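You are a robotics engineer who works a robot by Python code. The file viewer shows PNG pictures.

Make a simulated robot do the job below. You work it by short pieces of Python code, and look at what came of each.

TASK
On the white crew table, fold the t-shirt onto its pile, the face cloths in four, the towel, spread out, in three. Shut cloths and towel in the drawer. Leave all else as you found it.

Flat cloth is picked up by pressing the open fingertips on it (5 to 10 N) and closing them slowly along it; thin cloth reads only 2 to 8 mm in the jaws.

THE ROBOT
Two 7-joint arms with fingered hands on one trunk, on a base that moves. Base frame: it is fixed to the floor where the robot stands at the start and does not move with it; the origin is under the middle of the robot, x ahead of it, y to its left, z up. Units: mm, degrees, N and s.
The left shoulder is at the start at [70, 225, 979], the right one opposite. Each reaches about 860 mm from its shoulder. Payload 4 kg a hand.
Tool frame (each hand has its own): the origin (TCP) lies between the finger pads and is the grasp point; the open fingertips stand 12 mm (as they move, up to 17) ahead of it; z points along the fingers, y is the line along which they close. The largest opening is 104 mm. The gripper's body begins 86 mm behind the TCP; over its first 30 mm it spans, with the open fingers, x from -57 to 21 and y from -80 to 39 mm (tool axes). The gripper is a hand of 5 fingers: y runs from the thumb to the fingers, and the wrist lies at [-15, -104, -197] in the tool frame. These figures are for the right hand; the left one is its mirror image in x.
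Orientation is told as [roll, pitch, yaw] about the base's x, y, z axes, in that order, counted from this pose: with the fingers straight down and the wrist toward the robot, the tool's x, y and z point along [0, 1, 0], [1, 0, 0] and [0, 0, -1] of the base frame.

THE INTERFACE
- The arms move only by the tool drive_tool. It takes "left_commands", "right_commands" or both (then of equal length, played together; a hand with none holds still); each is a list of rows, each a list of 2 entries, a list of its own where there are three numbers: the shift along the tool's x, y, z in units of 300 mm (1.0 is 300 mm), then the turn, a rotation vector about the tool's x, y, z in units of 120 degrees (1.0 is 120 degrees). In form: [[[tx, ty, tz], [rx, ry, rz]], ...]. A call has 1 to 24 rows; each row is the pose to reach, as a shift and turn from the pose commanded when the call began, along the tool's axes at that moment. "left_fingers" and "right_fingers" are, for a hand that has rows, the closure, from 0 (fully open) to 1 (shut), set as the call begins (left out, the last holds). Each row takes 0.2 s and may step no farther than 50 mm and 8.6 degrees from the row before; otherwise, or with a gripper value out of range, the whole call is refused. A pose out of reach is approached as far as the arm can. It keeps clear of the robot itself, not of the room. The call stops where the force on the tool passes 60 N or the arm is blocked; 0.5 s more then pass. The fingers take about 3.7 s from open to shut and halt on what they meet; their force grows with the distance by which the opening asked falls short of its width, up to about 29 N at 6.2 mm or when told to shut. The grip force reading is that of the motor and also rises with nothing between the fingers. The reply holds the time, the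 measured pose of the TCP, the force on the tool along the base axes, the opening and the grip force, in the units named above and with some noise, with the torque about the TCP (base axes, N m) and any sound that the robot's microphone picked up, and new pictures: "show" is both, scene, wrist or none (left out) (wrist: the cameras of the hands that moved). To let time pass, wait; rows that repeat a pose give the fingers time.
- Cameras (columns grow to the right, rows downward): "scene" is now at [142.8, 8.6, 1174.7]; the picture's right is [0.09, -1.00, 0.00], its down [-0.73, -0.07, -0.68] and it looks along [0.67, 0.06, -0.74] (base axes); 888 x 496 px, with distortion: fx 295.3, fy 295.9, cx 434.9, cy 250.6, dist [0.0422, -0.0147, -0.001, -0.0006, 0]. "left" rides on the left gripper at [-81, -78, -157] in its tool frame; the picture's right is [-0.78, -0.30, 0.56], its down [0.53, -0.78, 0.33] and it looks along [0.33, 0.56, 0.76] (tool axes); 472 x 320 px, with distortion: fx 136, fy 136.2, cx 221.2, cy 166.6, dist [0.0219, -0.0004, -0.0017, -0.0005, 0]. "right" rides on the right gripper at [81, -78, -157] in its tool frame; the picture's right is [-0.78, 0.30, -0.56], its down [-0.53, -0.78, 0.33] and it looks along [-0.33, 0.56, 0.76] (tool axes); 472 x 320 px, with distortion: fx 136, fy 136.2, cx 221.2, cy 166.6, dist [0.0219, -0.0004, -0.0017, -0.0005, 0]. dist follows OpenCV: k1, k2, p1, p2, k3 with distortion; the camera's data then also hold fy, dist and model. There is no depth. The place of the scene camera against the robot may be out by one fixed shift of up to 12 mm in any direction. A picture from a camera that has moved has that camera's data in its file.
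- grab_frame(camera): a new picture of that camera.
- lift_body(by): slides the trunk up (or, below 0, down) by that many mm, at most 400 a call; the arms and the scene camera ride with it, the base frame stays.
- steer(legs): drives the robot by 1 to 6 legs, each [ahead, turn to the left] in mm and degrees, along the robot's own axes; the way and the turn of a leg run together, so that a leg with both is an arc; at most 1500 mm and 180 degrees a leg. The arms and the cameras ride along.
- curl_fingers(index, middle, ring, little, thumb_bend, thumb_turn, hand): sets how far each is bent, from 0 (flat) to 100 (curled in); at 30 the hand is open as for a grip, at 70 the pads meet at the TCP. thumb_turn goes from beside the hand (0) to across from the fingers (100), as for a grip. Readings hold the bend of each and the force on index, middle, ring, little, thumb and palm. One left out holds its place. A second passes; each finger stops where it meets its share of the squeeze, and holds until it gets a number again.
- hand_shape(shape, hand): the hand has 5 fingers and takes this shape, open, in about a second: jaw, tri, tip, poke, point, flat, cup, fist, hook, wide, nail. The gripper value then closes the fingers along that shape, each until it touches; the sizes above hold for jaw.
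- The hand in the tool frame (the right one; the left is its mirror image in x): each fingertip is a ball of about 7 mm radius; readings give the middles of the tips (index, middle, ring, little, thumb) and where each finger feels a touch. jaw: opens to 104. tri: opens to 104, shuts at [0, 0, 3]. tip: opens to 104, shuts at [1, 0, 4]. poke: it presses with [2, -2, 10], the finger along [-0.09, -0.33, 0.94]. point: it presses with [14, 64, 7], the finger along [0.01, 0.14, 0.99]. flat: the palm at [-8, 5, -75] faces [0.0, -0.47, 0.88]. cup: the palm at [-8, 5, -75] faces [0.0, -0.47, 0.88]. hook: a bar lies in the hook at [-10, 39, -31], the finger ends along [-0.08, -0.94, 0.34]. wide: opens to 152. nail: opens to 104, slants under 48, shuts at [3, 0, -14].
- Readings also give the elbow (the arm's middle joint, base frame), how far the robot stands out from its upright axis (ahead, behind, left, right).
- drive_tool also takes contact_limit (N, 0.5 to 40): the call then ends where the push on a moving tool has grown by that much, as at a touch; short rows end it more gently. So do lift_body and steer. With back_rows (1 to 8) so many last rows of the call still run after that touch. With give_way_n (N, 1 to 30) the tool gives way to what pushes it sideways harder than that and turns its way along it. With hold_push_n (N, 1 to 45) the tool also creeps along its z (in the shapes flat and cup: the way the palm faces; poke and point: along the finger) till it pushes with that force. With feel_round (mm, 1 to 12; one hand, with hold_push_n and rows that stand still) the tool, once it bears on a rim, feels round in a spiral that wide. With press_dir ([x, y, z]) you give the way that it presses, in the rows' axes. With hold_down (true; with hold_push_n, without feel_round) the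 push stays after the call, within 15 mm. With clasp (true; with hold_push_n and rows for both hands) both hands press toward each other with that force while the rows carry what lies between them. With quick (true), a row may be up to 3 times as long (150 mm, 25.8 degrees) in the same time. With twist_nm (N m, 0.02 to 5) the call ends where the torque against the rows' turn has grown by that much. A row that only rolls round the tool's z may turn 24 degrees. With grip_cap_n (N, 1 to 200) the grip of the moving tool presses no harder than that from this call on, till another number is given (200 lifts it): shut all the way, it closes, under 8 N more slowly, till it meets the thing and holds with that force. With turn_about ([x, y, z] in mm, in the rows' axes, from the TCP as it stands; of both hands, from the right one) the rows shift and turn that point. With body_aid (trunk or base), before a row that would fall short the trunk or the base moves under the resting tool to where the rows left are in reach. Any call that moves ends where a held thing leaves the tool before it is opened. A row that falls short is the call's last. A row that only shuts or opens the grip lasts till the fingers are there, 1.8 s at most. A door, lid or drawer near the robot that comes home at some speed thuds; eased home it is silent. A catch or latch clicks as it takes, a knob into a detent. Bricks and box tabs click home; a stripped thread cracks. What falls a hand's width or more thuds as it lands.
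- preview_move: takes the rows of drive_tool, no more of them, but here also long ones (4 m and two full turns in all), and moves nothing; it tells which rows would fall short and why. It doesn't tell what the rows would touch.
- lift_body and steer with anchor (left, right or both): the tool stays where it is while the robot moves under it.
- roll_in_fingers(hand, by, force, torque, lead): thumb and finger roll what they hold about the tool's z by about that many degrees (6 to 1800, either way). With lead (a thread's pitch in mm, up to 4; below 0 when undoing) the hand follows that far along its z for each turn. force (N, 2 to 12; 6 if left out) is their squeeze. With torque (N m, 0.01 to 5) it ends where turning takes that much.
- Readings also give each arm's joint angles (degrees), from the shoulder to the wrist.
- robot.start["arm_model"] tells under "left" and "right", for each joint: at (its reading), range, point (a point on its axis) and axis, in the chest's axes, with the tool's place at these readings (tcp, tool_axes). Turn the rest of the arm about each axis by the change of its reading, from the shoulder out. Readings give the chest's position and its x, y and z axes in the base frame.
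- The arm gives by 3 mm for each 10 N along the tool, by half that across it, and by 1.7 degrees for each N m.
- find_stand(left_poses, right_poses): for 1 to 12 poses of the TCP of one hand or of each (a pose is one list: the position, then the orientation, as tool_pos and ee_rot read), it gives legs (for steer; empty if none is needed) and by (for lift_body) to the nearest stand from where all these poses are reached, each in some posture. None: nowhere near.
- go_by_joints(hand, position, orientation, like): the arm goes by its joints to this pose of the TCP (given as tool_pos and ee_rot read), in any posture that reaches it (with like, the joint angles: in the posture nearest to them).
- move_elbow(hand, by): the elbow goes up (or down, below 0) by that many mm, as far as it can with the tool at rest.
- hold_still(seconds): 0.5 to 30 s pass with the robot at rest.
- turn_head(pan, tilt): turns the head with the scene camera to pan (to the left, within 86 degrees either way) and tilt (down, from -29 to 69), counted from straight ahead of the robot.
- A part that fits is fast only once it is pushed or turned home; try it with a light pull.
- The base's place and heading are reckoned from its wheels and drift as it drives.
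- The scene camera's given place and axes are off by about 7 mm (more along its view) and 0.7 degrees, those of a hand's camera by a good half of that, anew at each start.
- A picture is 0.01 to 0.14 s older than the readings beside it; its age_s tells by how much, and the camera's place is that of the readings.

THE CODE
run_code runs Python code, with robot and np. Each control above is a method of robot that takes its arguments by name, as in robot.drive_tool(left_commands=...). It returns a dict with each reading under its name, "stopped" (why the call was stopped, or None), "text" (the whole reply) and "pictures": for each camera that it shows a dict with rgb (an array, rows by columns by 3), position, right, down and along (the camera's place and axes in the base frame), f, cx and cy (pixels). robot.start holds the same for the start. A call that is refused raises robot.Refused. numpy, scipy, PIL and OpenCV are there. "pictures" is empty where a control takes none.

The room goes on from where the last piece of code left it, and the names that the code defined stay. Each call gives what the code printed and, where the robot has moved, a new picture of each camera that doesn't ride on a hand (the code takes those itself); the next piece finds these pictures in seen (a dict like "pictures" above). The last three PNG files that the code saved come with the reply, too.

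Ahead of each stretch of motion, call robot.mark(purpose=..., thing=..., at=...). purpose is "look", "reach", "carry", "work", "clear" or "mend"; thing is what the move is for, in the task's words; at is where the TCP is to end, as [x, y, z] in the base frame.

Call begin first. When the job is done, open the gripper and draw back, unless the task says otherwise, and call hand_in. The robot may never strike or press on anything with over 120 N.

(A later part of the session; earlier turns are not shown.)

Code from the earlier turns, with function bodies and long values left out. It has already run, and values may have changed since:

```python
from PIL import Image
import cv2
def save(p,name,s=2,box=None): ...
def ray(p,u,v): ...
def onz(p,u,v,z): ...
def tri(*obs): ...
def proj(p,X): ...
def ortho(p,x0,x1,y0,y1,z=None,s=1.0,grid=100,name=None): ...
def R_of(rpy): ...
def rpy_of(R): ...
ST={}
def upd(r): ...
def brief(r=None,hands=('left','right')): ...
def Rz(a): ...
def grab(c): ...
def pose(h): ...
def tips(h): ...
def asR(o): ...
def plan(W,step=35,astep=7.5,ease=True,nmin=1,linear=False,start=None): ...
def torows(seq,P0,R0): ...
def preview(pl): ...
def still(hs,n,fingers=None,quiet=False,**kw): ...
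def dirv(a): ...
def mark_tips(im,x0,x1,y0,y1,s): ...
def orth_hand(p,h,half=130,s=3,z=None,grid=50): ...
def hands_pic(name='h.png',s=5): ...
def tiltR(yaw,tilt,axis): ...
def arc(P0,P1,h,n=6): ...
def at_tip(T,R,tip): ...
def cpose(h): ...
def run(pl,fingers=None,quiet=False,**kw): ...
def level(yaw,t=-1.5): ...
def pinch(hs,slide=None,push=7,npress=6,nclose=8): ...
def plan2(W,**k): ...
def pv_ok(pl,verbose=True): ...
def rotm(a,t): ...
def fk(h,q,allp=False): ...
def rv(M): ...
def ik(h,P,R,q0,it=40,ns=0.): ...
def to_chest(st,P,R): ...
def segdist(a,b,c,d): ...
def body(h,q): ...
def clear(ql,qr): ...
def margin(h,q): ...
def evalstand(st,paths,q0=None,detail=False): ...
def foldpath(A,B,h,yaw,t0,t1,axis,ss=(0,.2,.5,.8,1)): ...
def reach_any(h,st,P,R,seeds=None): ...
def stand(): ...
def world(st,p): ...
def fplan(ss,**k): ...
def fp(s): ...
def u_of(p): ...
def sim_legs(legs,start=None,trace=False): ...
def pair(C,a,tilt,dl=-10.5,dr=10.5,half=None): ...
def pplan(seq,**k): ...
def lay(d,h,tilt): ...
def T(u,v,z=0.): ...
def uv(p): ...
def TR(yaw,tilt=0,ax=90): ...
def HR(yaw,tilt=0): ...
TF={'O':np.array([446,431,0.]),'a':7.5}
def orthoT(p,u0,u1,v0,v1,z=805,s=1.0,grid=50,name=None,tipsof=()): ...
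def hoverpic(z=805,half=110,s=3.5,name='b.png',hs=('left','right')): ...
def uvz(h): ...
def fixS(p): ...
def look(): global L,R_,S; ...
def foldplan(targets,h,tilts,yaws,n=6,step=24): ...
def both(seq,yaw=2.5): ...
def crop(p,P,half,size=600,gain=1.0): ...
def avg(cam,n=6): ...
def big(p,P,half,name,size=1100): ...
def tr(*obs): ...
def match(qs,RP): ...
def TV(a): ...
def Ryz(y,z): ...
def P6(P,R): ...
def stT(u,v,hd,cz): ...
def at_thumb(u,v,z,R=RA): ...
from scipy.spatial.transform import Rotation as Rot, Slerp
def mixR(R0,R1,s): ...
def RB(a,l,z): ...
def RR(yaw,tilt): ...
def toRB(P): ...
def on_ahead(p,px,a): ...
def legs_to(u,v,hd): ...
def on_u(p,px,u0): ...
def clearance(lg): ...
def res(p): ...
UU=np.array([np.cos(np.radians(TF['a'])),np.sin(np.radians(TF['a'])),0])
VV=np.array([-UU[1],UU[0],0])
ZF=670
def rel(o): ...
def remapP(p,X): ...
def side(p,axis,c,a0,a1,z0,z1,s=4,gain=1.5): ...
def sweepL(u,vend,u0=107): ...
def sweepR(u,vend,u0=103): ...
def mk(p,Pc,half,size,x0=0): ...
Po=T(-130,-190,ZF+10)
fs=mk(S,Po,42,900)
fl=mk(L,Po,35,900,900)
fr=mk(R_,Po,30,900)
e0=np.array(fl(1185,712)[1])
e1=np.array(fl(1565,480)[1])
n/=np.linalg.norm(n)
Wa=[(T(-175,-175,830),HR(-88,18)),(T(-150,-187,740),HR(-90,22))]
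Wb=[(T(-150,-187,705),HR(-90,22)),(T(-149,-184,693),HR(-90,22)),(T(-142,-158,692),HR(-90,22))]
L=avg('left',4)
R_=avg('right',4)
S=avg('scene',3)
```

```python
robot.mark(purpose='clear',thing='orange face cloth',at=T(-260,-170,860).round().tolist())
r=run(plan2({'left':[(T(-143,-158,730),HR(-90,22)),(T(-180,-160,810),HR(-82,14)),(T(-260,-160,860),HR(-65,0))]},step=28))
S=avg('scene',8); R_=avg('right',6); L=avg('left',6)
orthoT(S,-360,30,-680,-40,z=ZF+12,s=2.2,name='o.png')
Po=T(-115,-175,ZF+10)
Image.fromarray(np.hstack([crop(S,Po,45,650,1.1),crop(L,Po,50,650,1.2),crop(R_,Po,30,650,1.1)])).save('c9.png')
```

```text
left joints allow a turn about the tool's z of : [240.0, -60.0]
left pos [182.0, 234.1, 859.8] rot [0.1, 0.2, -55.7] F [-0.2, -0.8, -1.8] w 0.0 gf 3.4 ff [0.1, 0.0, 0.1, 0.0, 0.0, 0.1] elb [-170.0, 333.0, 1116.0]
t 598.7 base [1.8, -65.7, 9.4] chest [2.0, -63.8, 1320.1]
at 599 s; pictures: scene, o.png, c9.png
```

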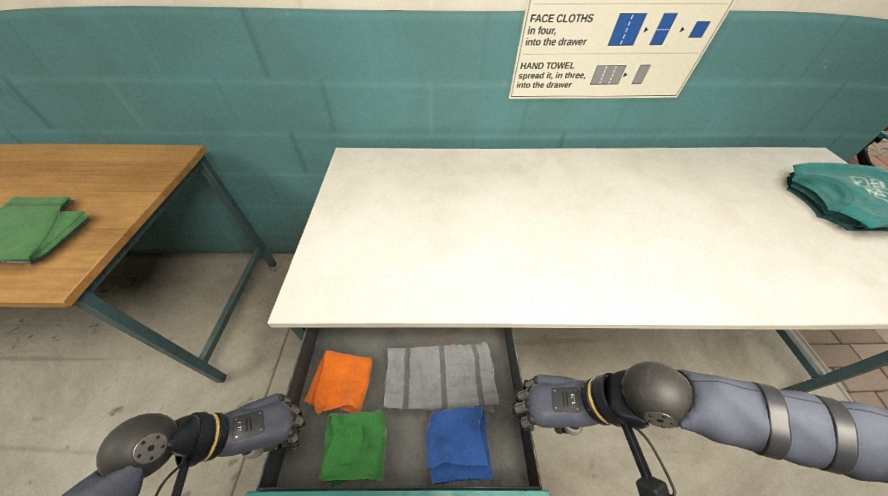

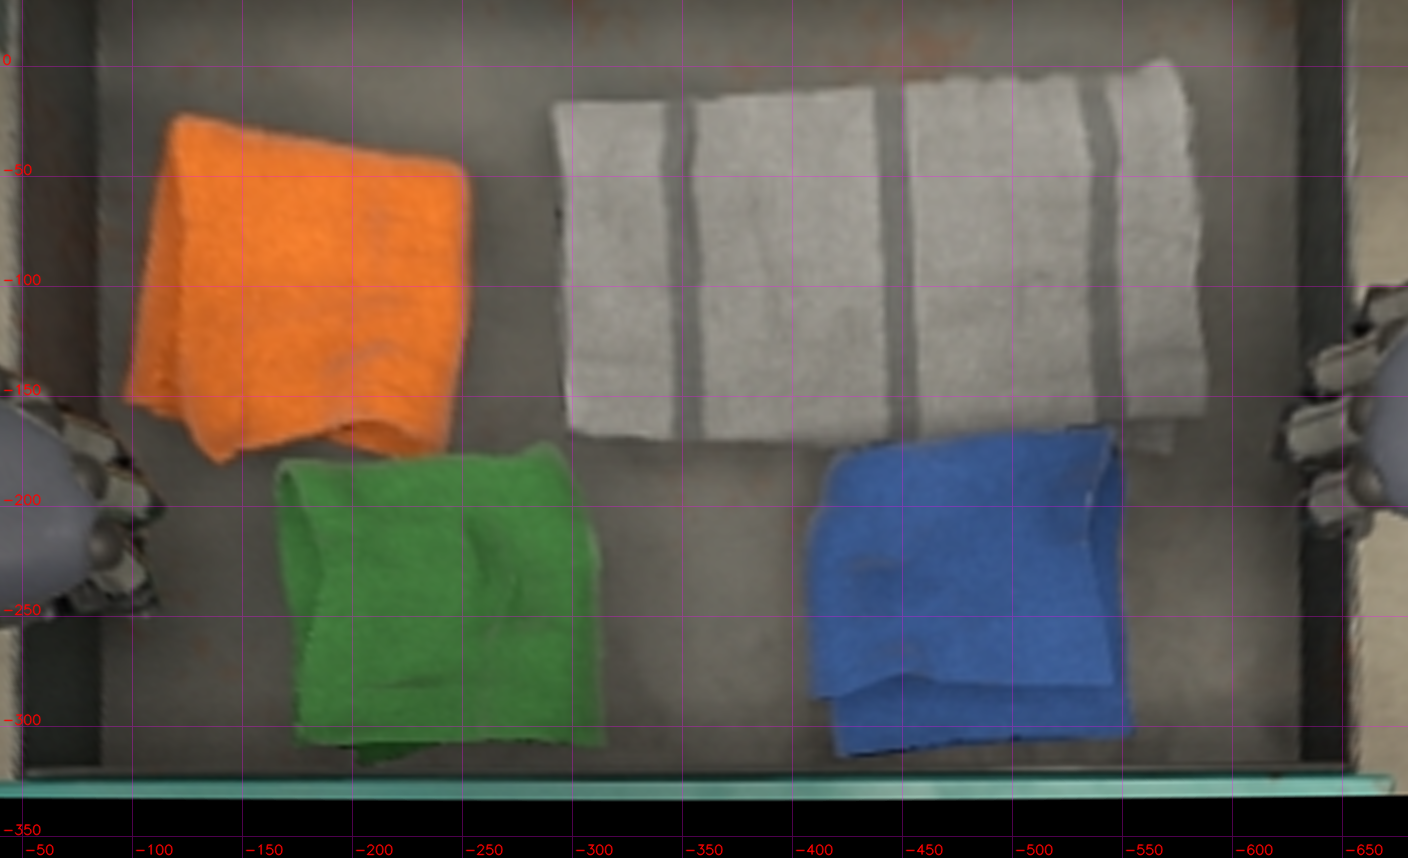

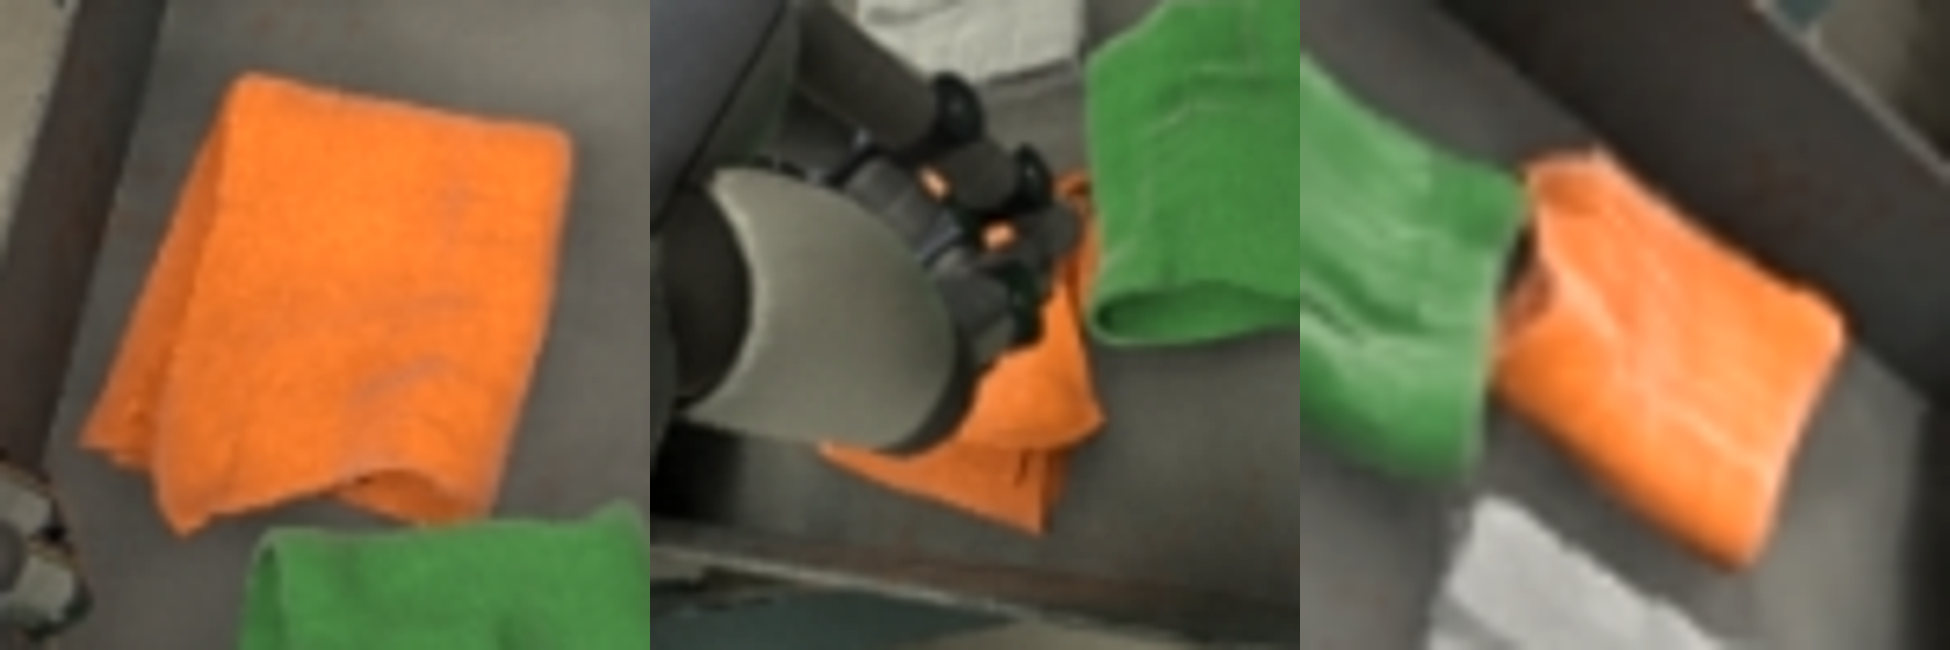

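```python
fs=mk(S,Po,45,650); fl=mk(L,Po,50,650,650); fr=mk(R_,Po,30,650,1300)
print('top outer corner',tr(fs(183,535),fl(1105,420)),tr(fs(183,535),fr(1525,165)))
print('bottom corner',tr(fs(78,443),fl(1043,533)))
print('far left',tr(fs(243,72),fr(1843,325)),'far right',tr(fs(568,132),fr(1745,570)))
S=avg('scene',16); L=avg('left',12)
Image.fromarray(np.hstack([crop(S,T(-160,-130,ZF+10),22,900,1.1),crop(L,T(-160,-125,ZF+10),22,900,1.3)])).save('c10.png')
```

```text
top outer corner (array([-179.2, -137.3,  674.9]), np.float64(0.0)) (array([-182.8, -141. ,  685.9]), np.float64(1.4))
bottom corner (array([-150.2,  -92.6,  673.5]), np.float64(0.2))
far left (array([ -34.6, -129.9,  708.8]), np.float64(2.6)) far right (array([ -46.4, -250.6,  684.4]), np.float64(0.5))
at 599 s; pictures: c10.png
```

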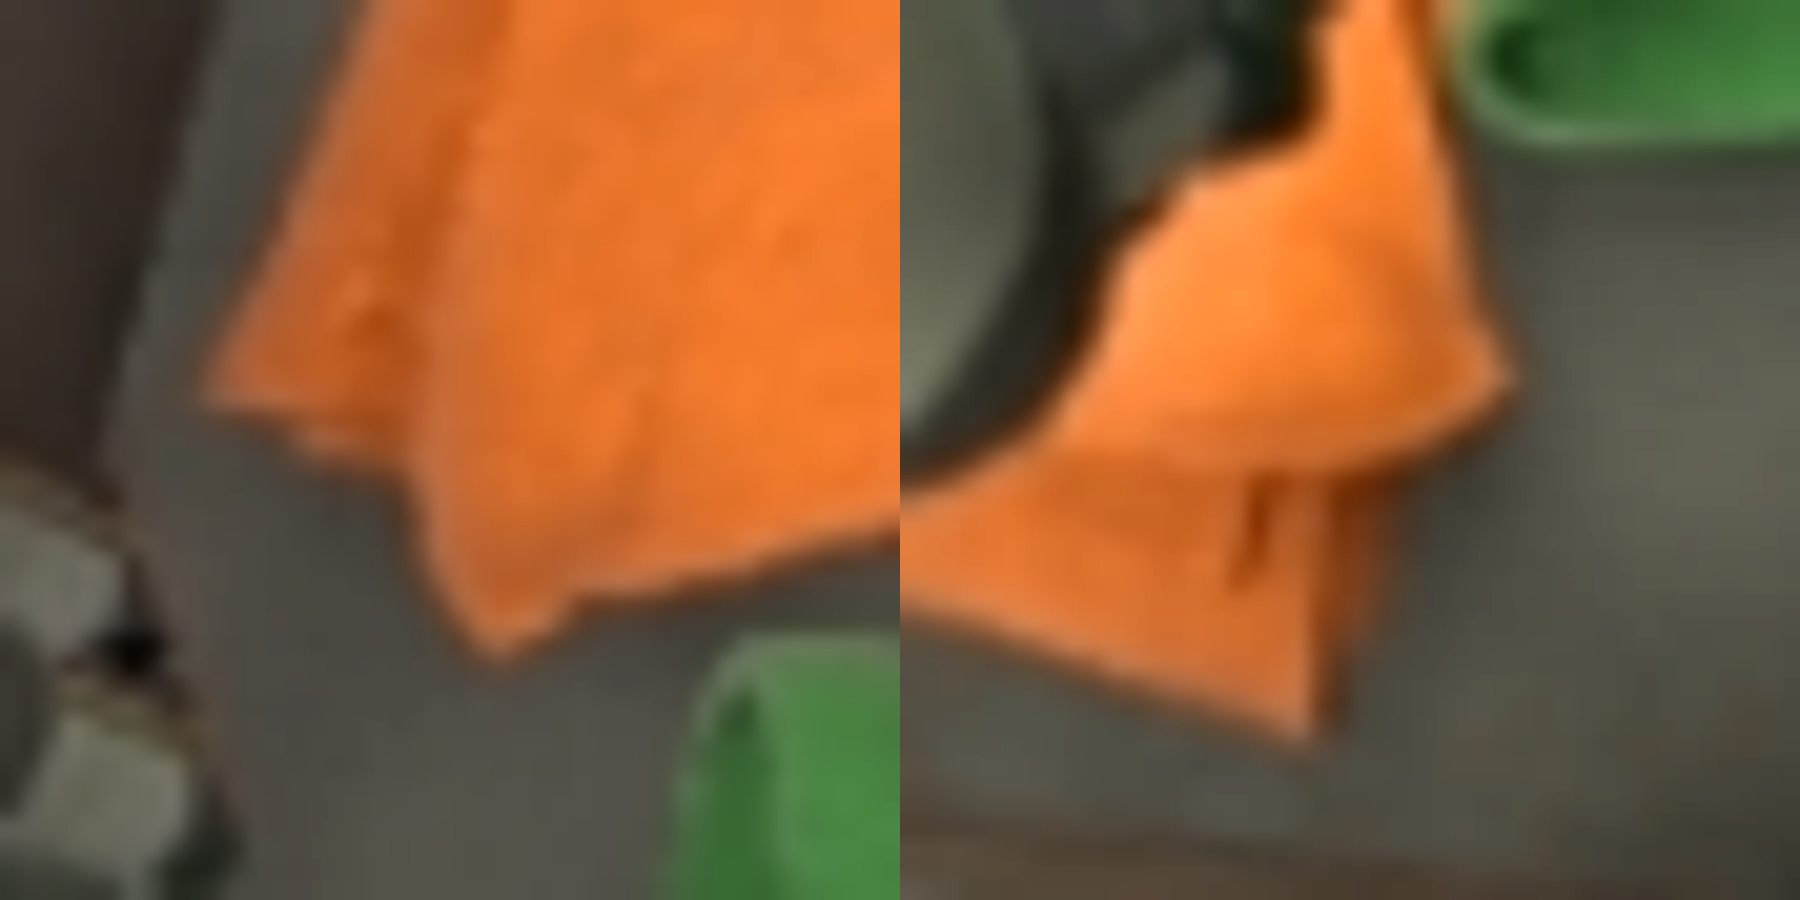

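```python
Pl,Rl=pose('left')
s=5
Y,ZZ=np.meshgrid(np.linspace(-110,80,190*s),np.linspace(-150,30,180*s))
X=Pl+Y[...,None]*Rl[:,1]+ZZ[...,None]*Rl[:,2]
im=np.clip(remapP(L,X).astype(float)*1.5,0,255).astype(np.uint8).copy()
for y in range(-100,81,20): cv2.line(im,((y+110)*s,0),((y+110)*s,900),(255,0,255),1); cv2.putText(im,str(y),((y+110)*s+2,14),0,.5,(255,255,0),1)
for z in range(-140,31,20): cv2.line(im,(0,(z+150)*s),(950,(z+150)*s),(255,0,255),1); cv2.putText(im,str(z),(2,(z+150)*s-3),0,.5,(255,255,0),1)
a=orthoT(S,-230,-80,-230,-60,z=ZF+8,s=6,grid=20)
Image.fromarray(np.hstack([im,a])).save('c11.png')
print(ST['left_fingertips'])
```

```text
[[-8.7, 6.4, 5.7], [12.1, -1.2, 2.9], [28.4, 3.8, 0.8], [41.6, 5.9, -12.5], [0.2, -0.7, -0.6]]
at 599 s; pictures: c11.png
```

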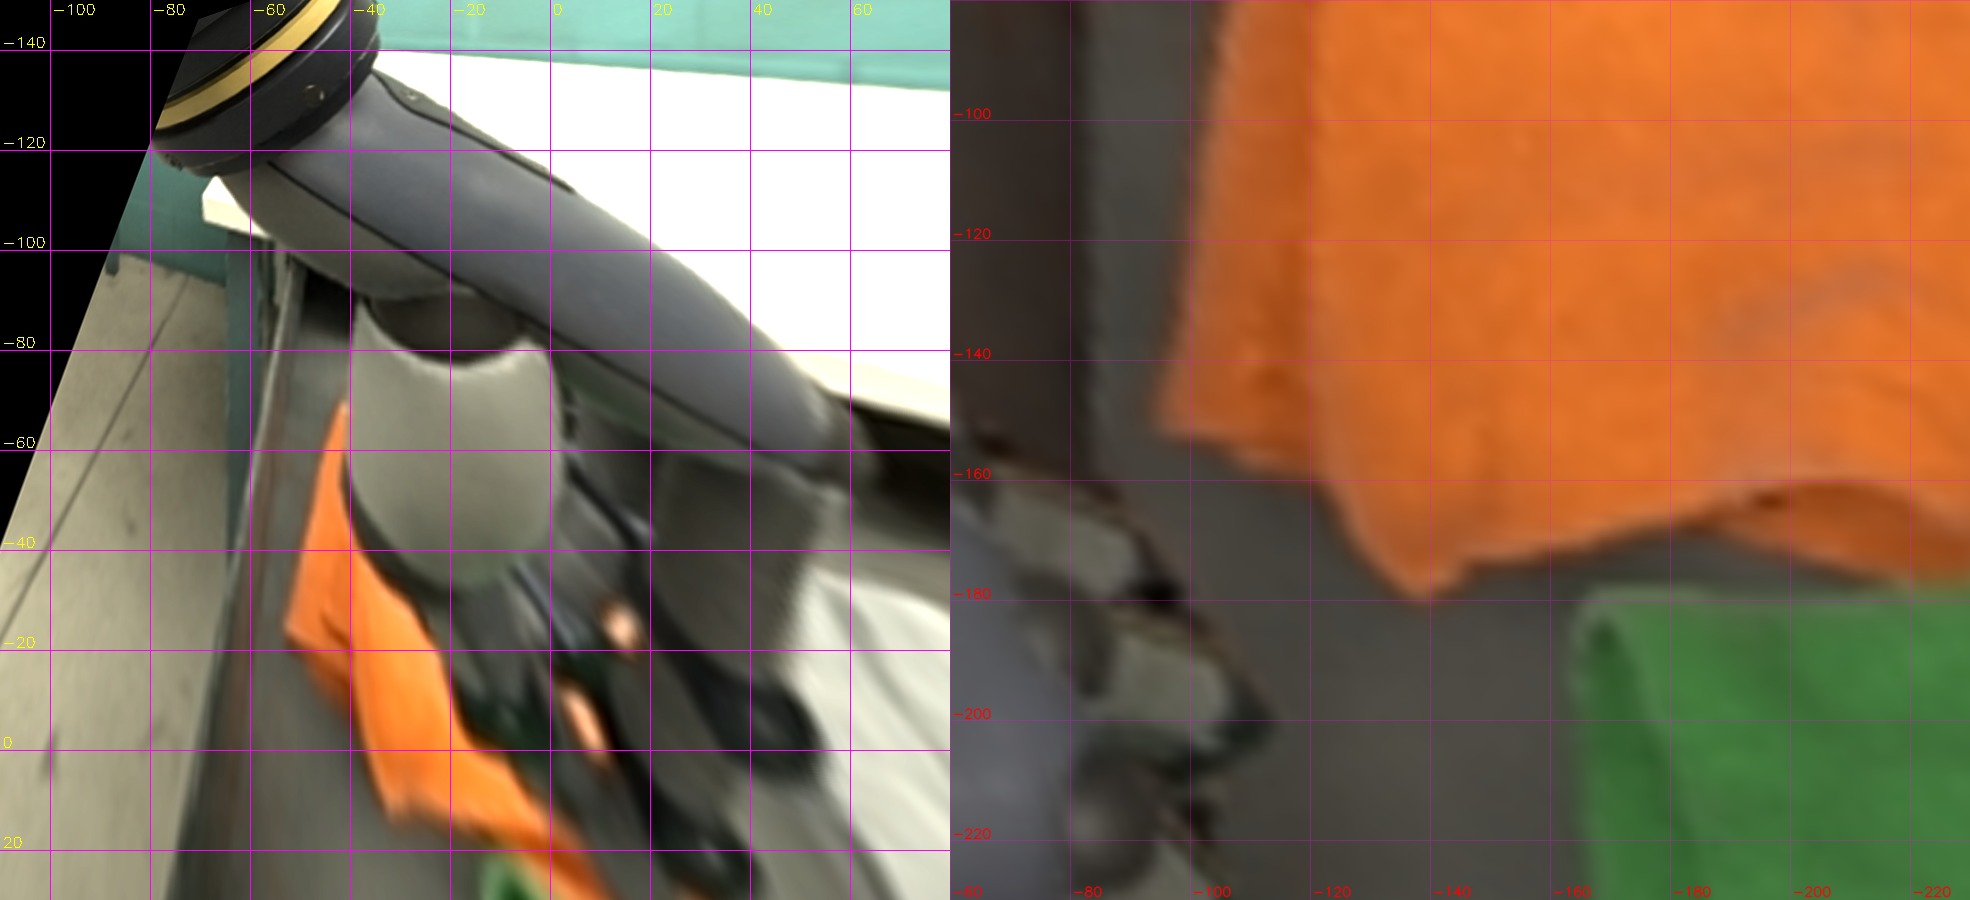

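```python
def HRr(yaw,tilt,lean):
    # lean: wrist toward the robot (little-finger side up), about the table's v axis
    return Rot.from_rotvec(np.radians(-lean)*VV).as_matrix()@HR(yaw,tilt)
Rc=HRr(-93,4,8); print('wrist dir',np.round(Rz(-TF['a'])@(-Rc[:,2]),2),'x',np.round(Rz(-TF['a'])@Rc[:,0],2))
robot.mark(purpose='mend',thing='orange face cloth',at=T(-169,-140,684).round().tolist())
pl=plan2({'left':[(T(-190,-152,790),HRr(-85,4,5)),(T(-169,-143,722),Rc)]},step=22)
print(pv_ok(pl))
r=run(pl,fingers={'left':0.8})
L=avg('left',8); S=avg('scene',6); R_=avg('right',6)
print(uvz('left'),[np.r_[uv(t),t[2]].round(0).tolist() for t in tips('left')])
a=orthoT(L,-230,-100,-220,-60,z=ZF+9,s=6,grid=20,tipsof=['left'])
Image.fromarray(np.hstack([crop(L,T(-165,-140,ZF+10),55,780,1.3),a])).save('c12.png')
```

```text
wrist dir [-0.14 -0.07  0.99] x [ 0.99 -0.05  0.14]
True
   left joints allow a turn about the tool's z of : [210.0, -90.0]
left pos [268.1, 266.0, 721.5] rot [7.9, 4.3, -82.9] F [-0.7, -1.3, -0.2] w 19.1 gf 0.2 ff [0.0, 0.0, 0.0, 0.0, 0.0, 0.0] elb [-40.0, 347.0, 1051.0]
t 600.9 base [1.8, -65.7, 9.4] chest [1.7, -64.0, 1320.1]
[-169.7 -142.8  721.5] [[-175.0, -159.0, 716.0], [-159.0, -161.0, 718.0], [-142.0, -163.0, 723.0], [-130.0, -165.0, 738.0], [-168.0, -125.0, 720.0]]
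at 601 s; pictures: scene, c12.png
```

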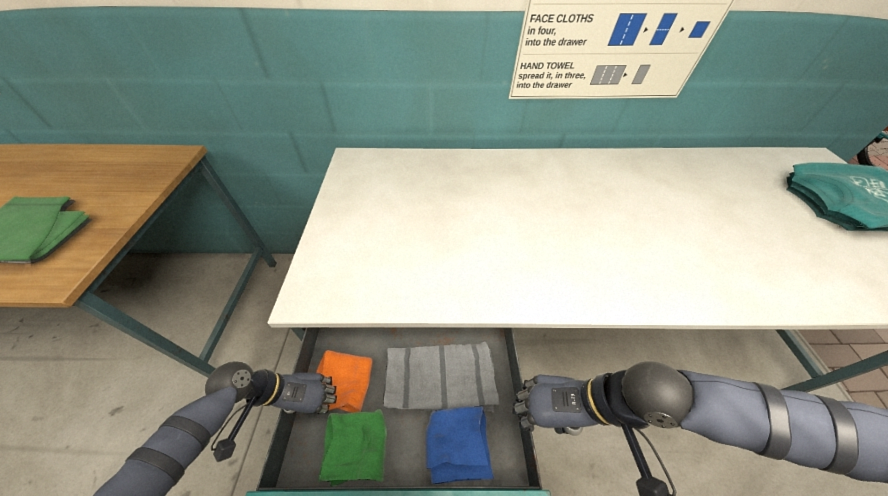

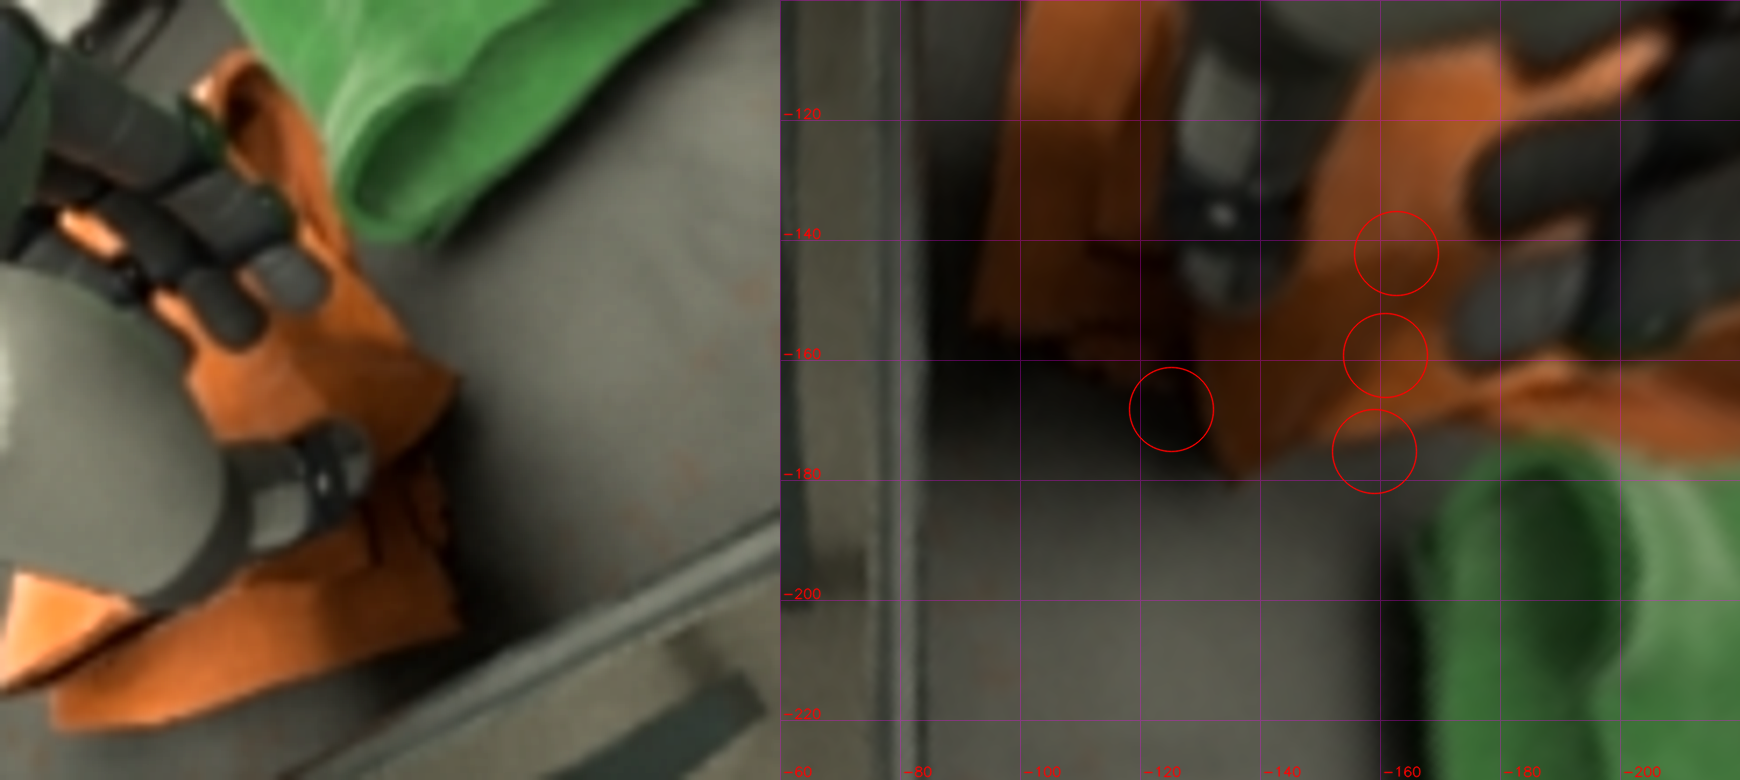

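```python
r=run(plan2({'left':[(T(-171,-139,704),Rc),(T(-171,-139,690),Rc)]},step=12),quiet=True)
r=pinch(['left'],slide={'left':9},push=5,npress=5,nclose=6)
print(uvz('left'))
q=uvz('left')
r=run(plan2({'left':[(T(q[0]+2,q[1]+4,q[2]+20),HRr(-93,8,8))]},step=8))
L=avg('left',6); S=avg('scene',4); R_=avg('right',6)
print(uvz('left'))
Image.fromarray(np.hstack([crop(L,T(-165,-140,ZF+15),60,900,1.5),crop(R_,T(-140,-165,ZF+15),30,900,1.1)])).save('c13.png')
```

```text
pressed {'left': ([268.3, 269.6, 684.7], [0.2, -0.2, 4.5], 18.6)}
   left_mean force : [-0.74, -1.51, 5.28]
   right_mean force : [-0.13, 0.2, -1.25]
   left joints allow a turn about the tool's z of : [210.0, -90.0]
left pos [269.6, 260.9, 683.3] rot [8.6, 4.4, -82.8] F [0.5, -1.6, 3.9] w 0.0 gf 28.8 ff [0.0, 0.0, 0.1, 0.0, 0.0, 0.1] elb [-27.0, 331.0, 1038.0]
t 606.4 base [1.8, -65.7, 9.4] chest [1.5, -64.4, 1320.0]
[-169.1 -148.1  683.3]
   left joints allow a turn about the tool's z of : [220.0, -80.0]
left pos [270.3, 265.2, 705.0] rot [7.6, 8.6, -82.6] F [-0.4, -0.4, 0.2] w 0.0 gf 11.9 ff [0.1, 0.0, 0.0, 0.0, 0.0, 0.1] elb [-33.0, 341.0, 1045.0]
t 607.7 base [1.8, -65.7, 9.4] chest [1.7, -63.9, 1320.1]
[-167.7 -144.   705. ]
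at 608 s; pictures: scene, c13.png
```

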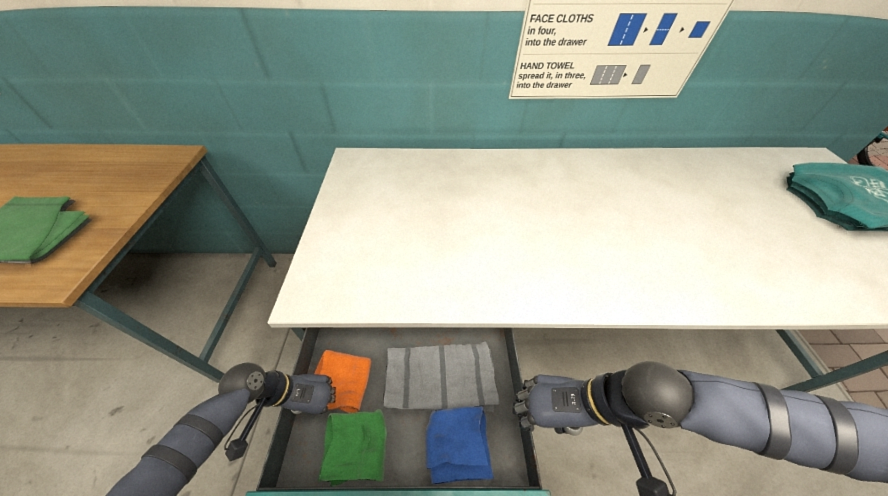

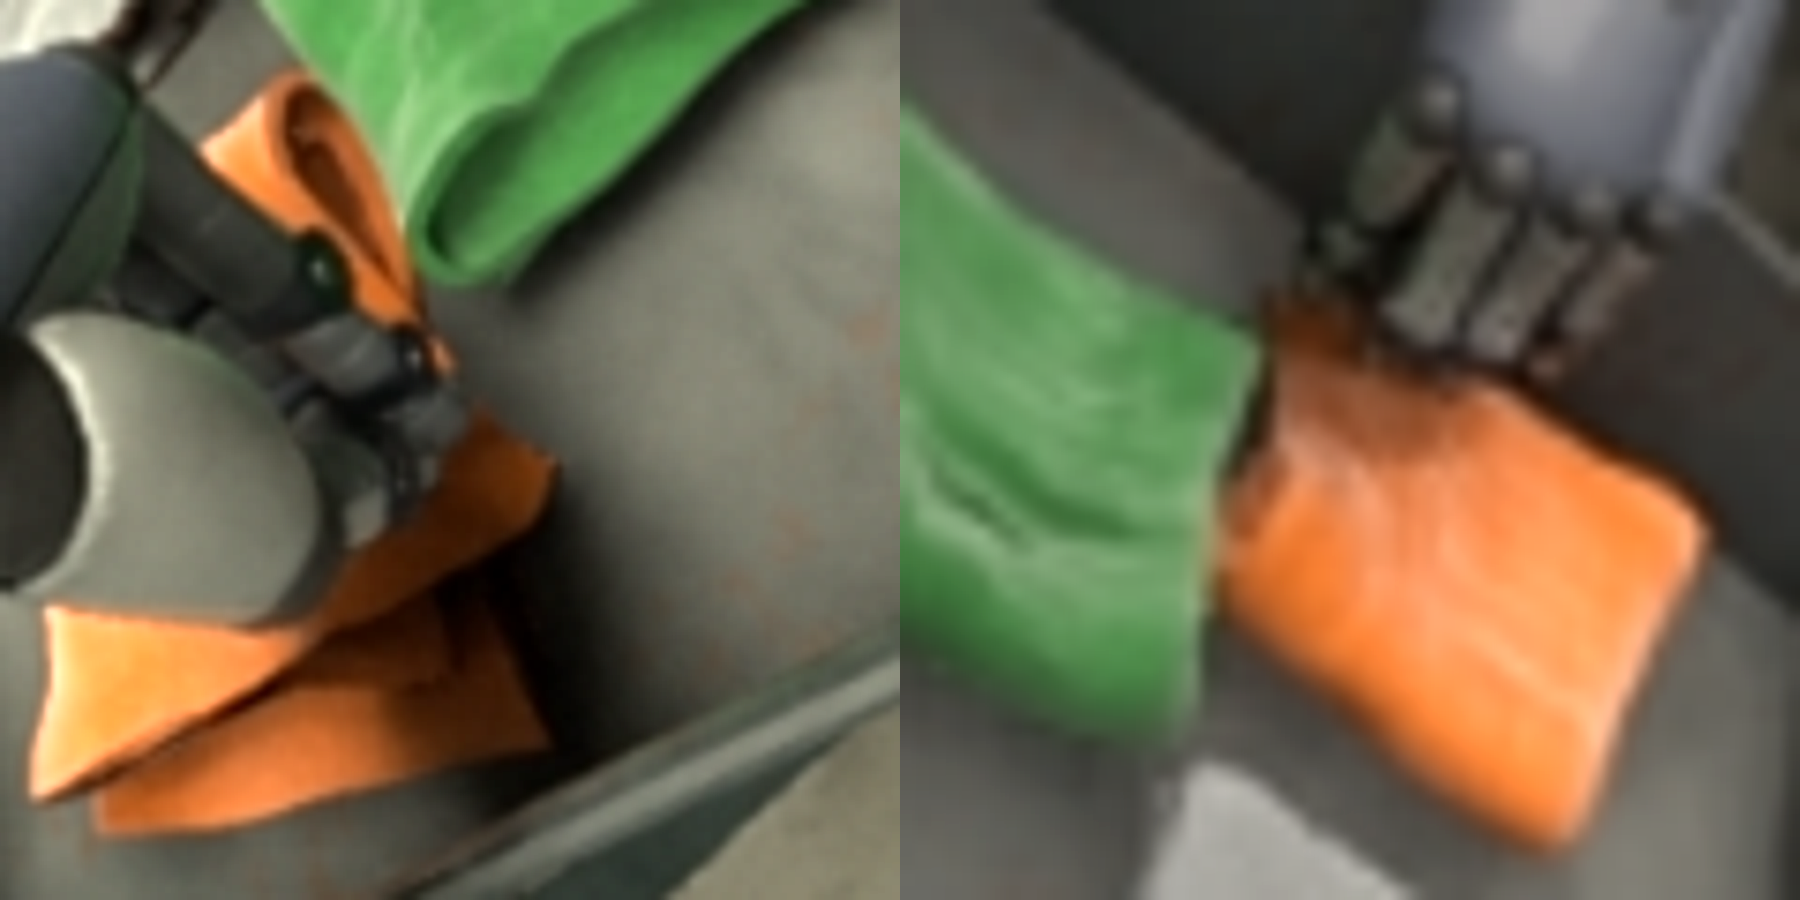

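```python
L=avg('left',12)
Lb=dict(L); Lb['rgb']=np.clip((L['rgb']/255.)**0.6*290,0,255).astype(np.uint8)
a=orthoT(Lb,-230,-80,-220,-60,z=ZF+5,s=6,grid=20,tipsof=['left'])
Image.fromarray(np.hstack([crop(Lb,T(-155,-125,ZF+10),45,900,1.0),a])).save('c14.png')
print(np.r_[uv(np.array(L['position'])),L['position'][2]], [np.r_[uv(t),t[2]].round(0).tolist() for t in tips('left')])
```

```text
[-267.34400125  -85.20408498  859.2       ] [[-174.0, -148.0, 698.0], [-158.0, -146.0, 702.0], [-141.0, -148.0, 709.0], [-127.0, -151.0, 722.0], [-168.0, -144.0, 703.0]]
at 608 s; pictures: c14.png
```

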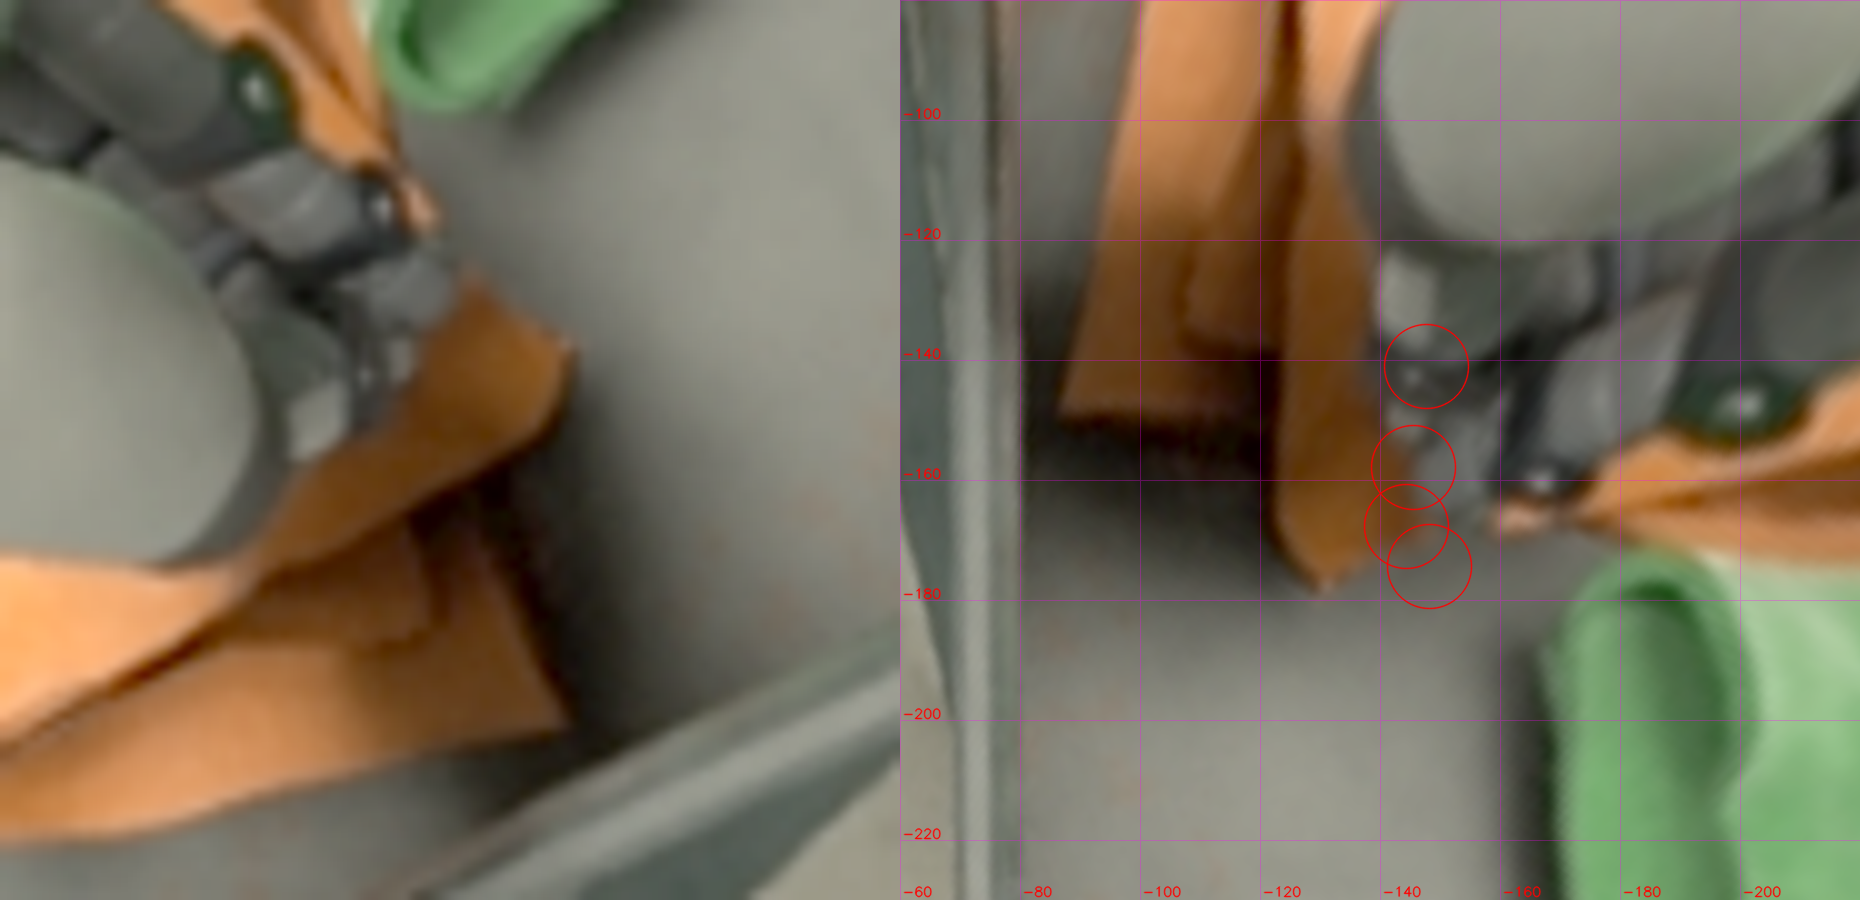

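```python
def HRl(yaw,tilt,lean):  # lean: wrist toward the right, about the table's u axis
    return Rot.from_rotvec(np.radians(lean)*UU).as_matrix()@HR(yaw,tilt)
Rt=HRl(8,-22,10); Q=Rz(-TF['a'])
th=np.array([0,-52,2.3])
def atth(u,v,z,R=None):
    R=Rt if R is None else R
    return (T(u,v,z)-R@th,R)
pts={'index':[6,51,3],'middle':[-11,51,4],'ring':[-28,52,0],'little':[-43,50,-19],'thumb base':[22,-45,-60],'index base':[22,45,-70],'cam':[81,-78,-157],'wrist':[-15,-104,-197],'palm edge':[-58,-30,-95]}
for tgt in [(-168,-135,679),(-159,-104,679)]:
    P0,_=atth(*tgt)
    print({k:np.r_[uv(P0+Rt@np.array(p)),(P0+Rt@np.array(p))[2]].round().tolist() for k,p in pts.items()})
Wr=[(T(-210,-450,890),HR(55,-5)),(T(-150,-230,850),HRl(20,-18,8)),atth(-168,-138,722)]
Wl=[(T(-185,-150,800),HRr(-88,8,5)),(T(-230,20,900),HR(-70,0)),(T(-250,110,900),HR(-55,-5))]
print(pv_ok(plan2({'right':Wr+[atth(-168,-135,679),atth(-159,-104,679)],'left':Wl+[Wl[-1]]*2})))
```

```text
{'index': [-74.0, -123.0, 720.0], 'middle': [-71.0, -139.0, 716.0], 'ring': [-69.0, -156.0, 717.0], 'little': [-76.0, -175.0, 731.0], 'thumb base': [-188.0, -126.0, 742.0], 'index base': [-109.0, -123.0, 786.0], 'cam': [-262.0, -91.0, 827.0], 'wrist': [-288.0, -195.0, 836.0], 'palm edge': [-176.0, -211.0, 766.0]}
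{'index': [-65.0, -92.0, 720.0], 'middle': [-62.0, -108.0, 716.0], 'ring': [-60.0, -125.0, 717.0], 'little': [-67.0, -144.0, 731.0], 'thumb base': [-179.0, -95.0, 742.0], 'index base': [-100.0, -92.0, 786.0], 'cam': [-253.0, -60.0, 827.0], 'wrist': [-279.0, -164.0, 836.0], 'palm edge': [-167.0, -180.0, 766.0]}
PREVIEW: right hand would fall short: row 13, 14, 15, 16, 17, 18, 19 (row 13: the arm would meet the robot's body; short by 7.0 mm and 1.0 degrees; no clear posture reaches the last pose from here; with body_aid the robot looks for a place from which the rows are in reach)
False
at 608 s; pictures: scene
```

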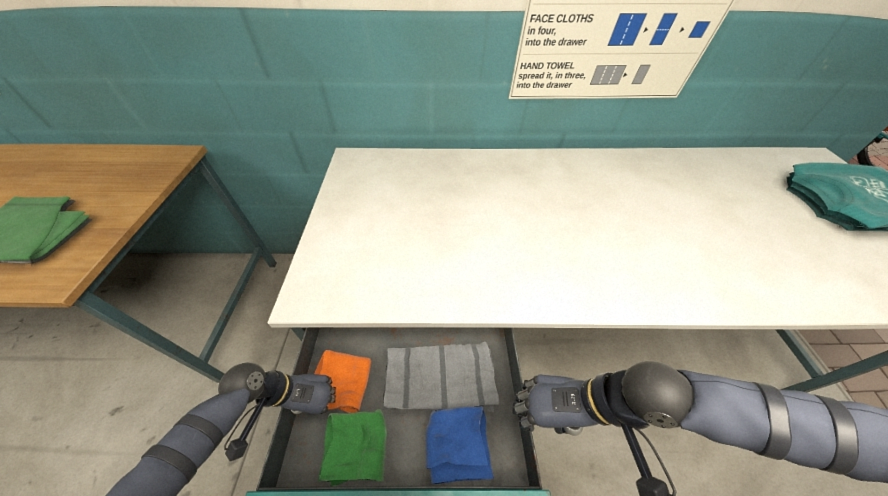

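```python
Rt=HRr(-90,-20,10); th=np.array([0,-60,2.])
ptsL={'index':[-6,59,3],'middle':[11,59,4],'ring':[28,60,0],'thumb base':[0,-60,-55],'cam':[-81,-78,-157],'flange':[15,-85,-122],'wrist':[15,-104,-197]}
for tgt in [(-168,-135,679),(-160,-108,679)]:
    P0,_=atth(*tgt)
    print(np.round(uv(P0)),P0[2].round(),{k:np.r_[uv(P0+Rt@np.array(p)),(P0+Rt@np.array(p))[2]].round().tolist() for k,p in ptsL.items()})
Wl=[(T(-168,-160,735),HRr(-92,2,8)),atth(-168,-142,716)]
print(pv_ok(plan2({'left':Wl+[atth(-168,-135,679),atth(-160,-108,679)]})))
```

```text
[-172. -191.] 701.0 {'index': [-181.0, -247.0, 717.0], 'middle': [-164.0, -248.0, 719.0], 'ring': [-148.0, -247.0, 726.0], 'thumb base': [-177.0, -116.0, 732.0], 'cam': [-273.0, -64.0, 806.0], 'flange': [-172.0, -69.0, 788.0], 'wrist': [-183.0, -26.0, 851.0]}
[-164. -164.] 701.0 {'index': [-173.0, -220.0, 717.0], 'middle': [-156.0, -221.0, 719.0], 'ring': [-140.0, -220.0, 726.0], 'thumb base': [-169.0, -89.0, 732.0], 'cam': [-265.0, -37.0, 806.0], 'flange': [-164.0, -42.0, 788.0], 'wrist': [-175.0, 1.0, 851.0]}
True
at 608 s; pictures: scene
```

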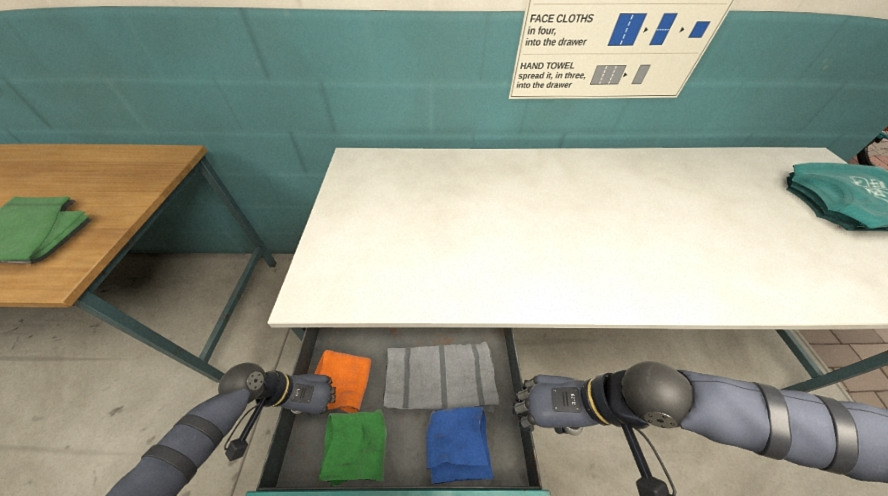

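```python
Rt=HRr(-90,-19,8)
robot.mark(purpose='mend',thing='orange face cloth',at=atth(-160,-108,679)[0].round().tolist())
Wl=[(T(-169,-160,730),HRr(-92,2,8)),atth(-168,-140,712)]
r=run(plan2({'left':Wl},step=6,astep=2.2),fingers={'left':0})
L=avg('left',8); R_=avg('right',6); S=avg('scene',4)
print([np.r_[uv(t),t[2]].round(0).tolist() for t in tips('left')],ST['left_fingertips'])
Lb=dict(L); Lb['rgb']=np.clip((L['rgb']/255.)**0.7*290,0,255).astype(np.uint8)
a=orthoT(Lb,-230,-80,-220,-60,z=ZF+5,s=6,grid=20,tipsof=['left'])
Image.fromarray(np.hstack([crop(Lb,T(-155,-125,ZF+10),70,900,1.0),a])).save('c15.png')
```

```text
left joints allow a turn about the tool's z of : [180.0, -100.0]
left pos [275.8, 213.3, 732.9] rot [8.6, -19.0, -83.6] F [1.2, -0.2, -0.1] w 95.0 gf 0.0 ff [0.0, 0.1, 0.0, 0.0, 0.0, 0.0] elb [-25.0, 327.0, 1035.0]
t 611.7 base [1.8, -65.7, 9.4] chest [1.6, -63.9, 1320.1]
[[-179.0, -253.0, 749.0], [-163.0, -252.0, 750.0], [-147.0, -252.0, 755.0], [-135.0, -243.0, 774.0], [-168.0, -141.0, 714.0]] [[-5.9, 59.4, 2.5], [10.7, 58.3, 3.7], [27.3, 59.2, 0.8], [41.7, 56.3, -17.9], [0.1, -58.8, 0.2]]
at 617 s; pictures: scene, c15.png
```

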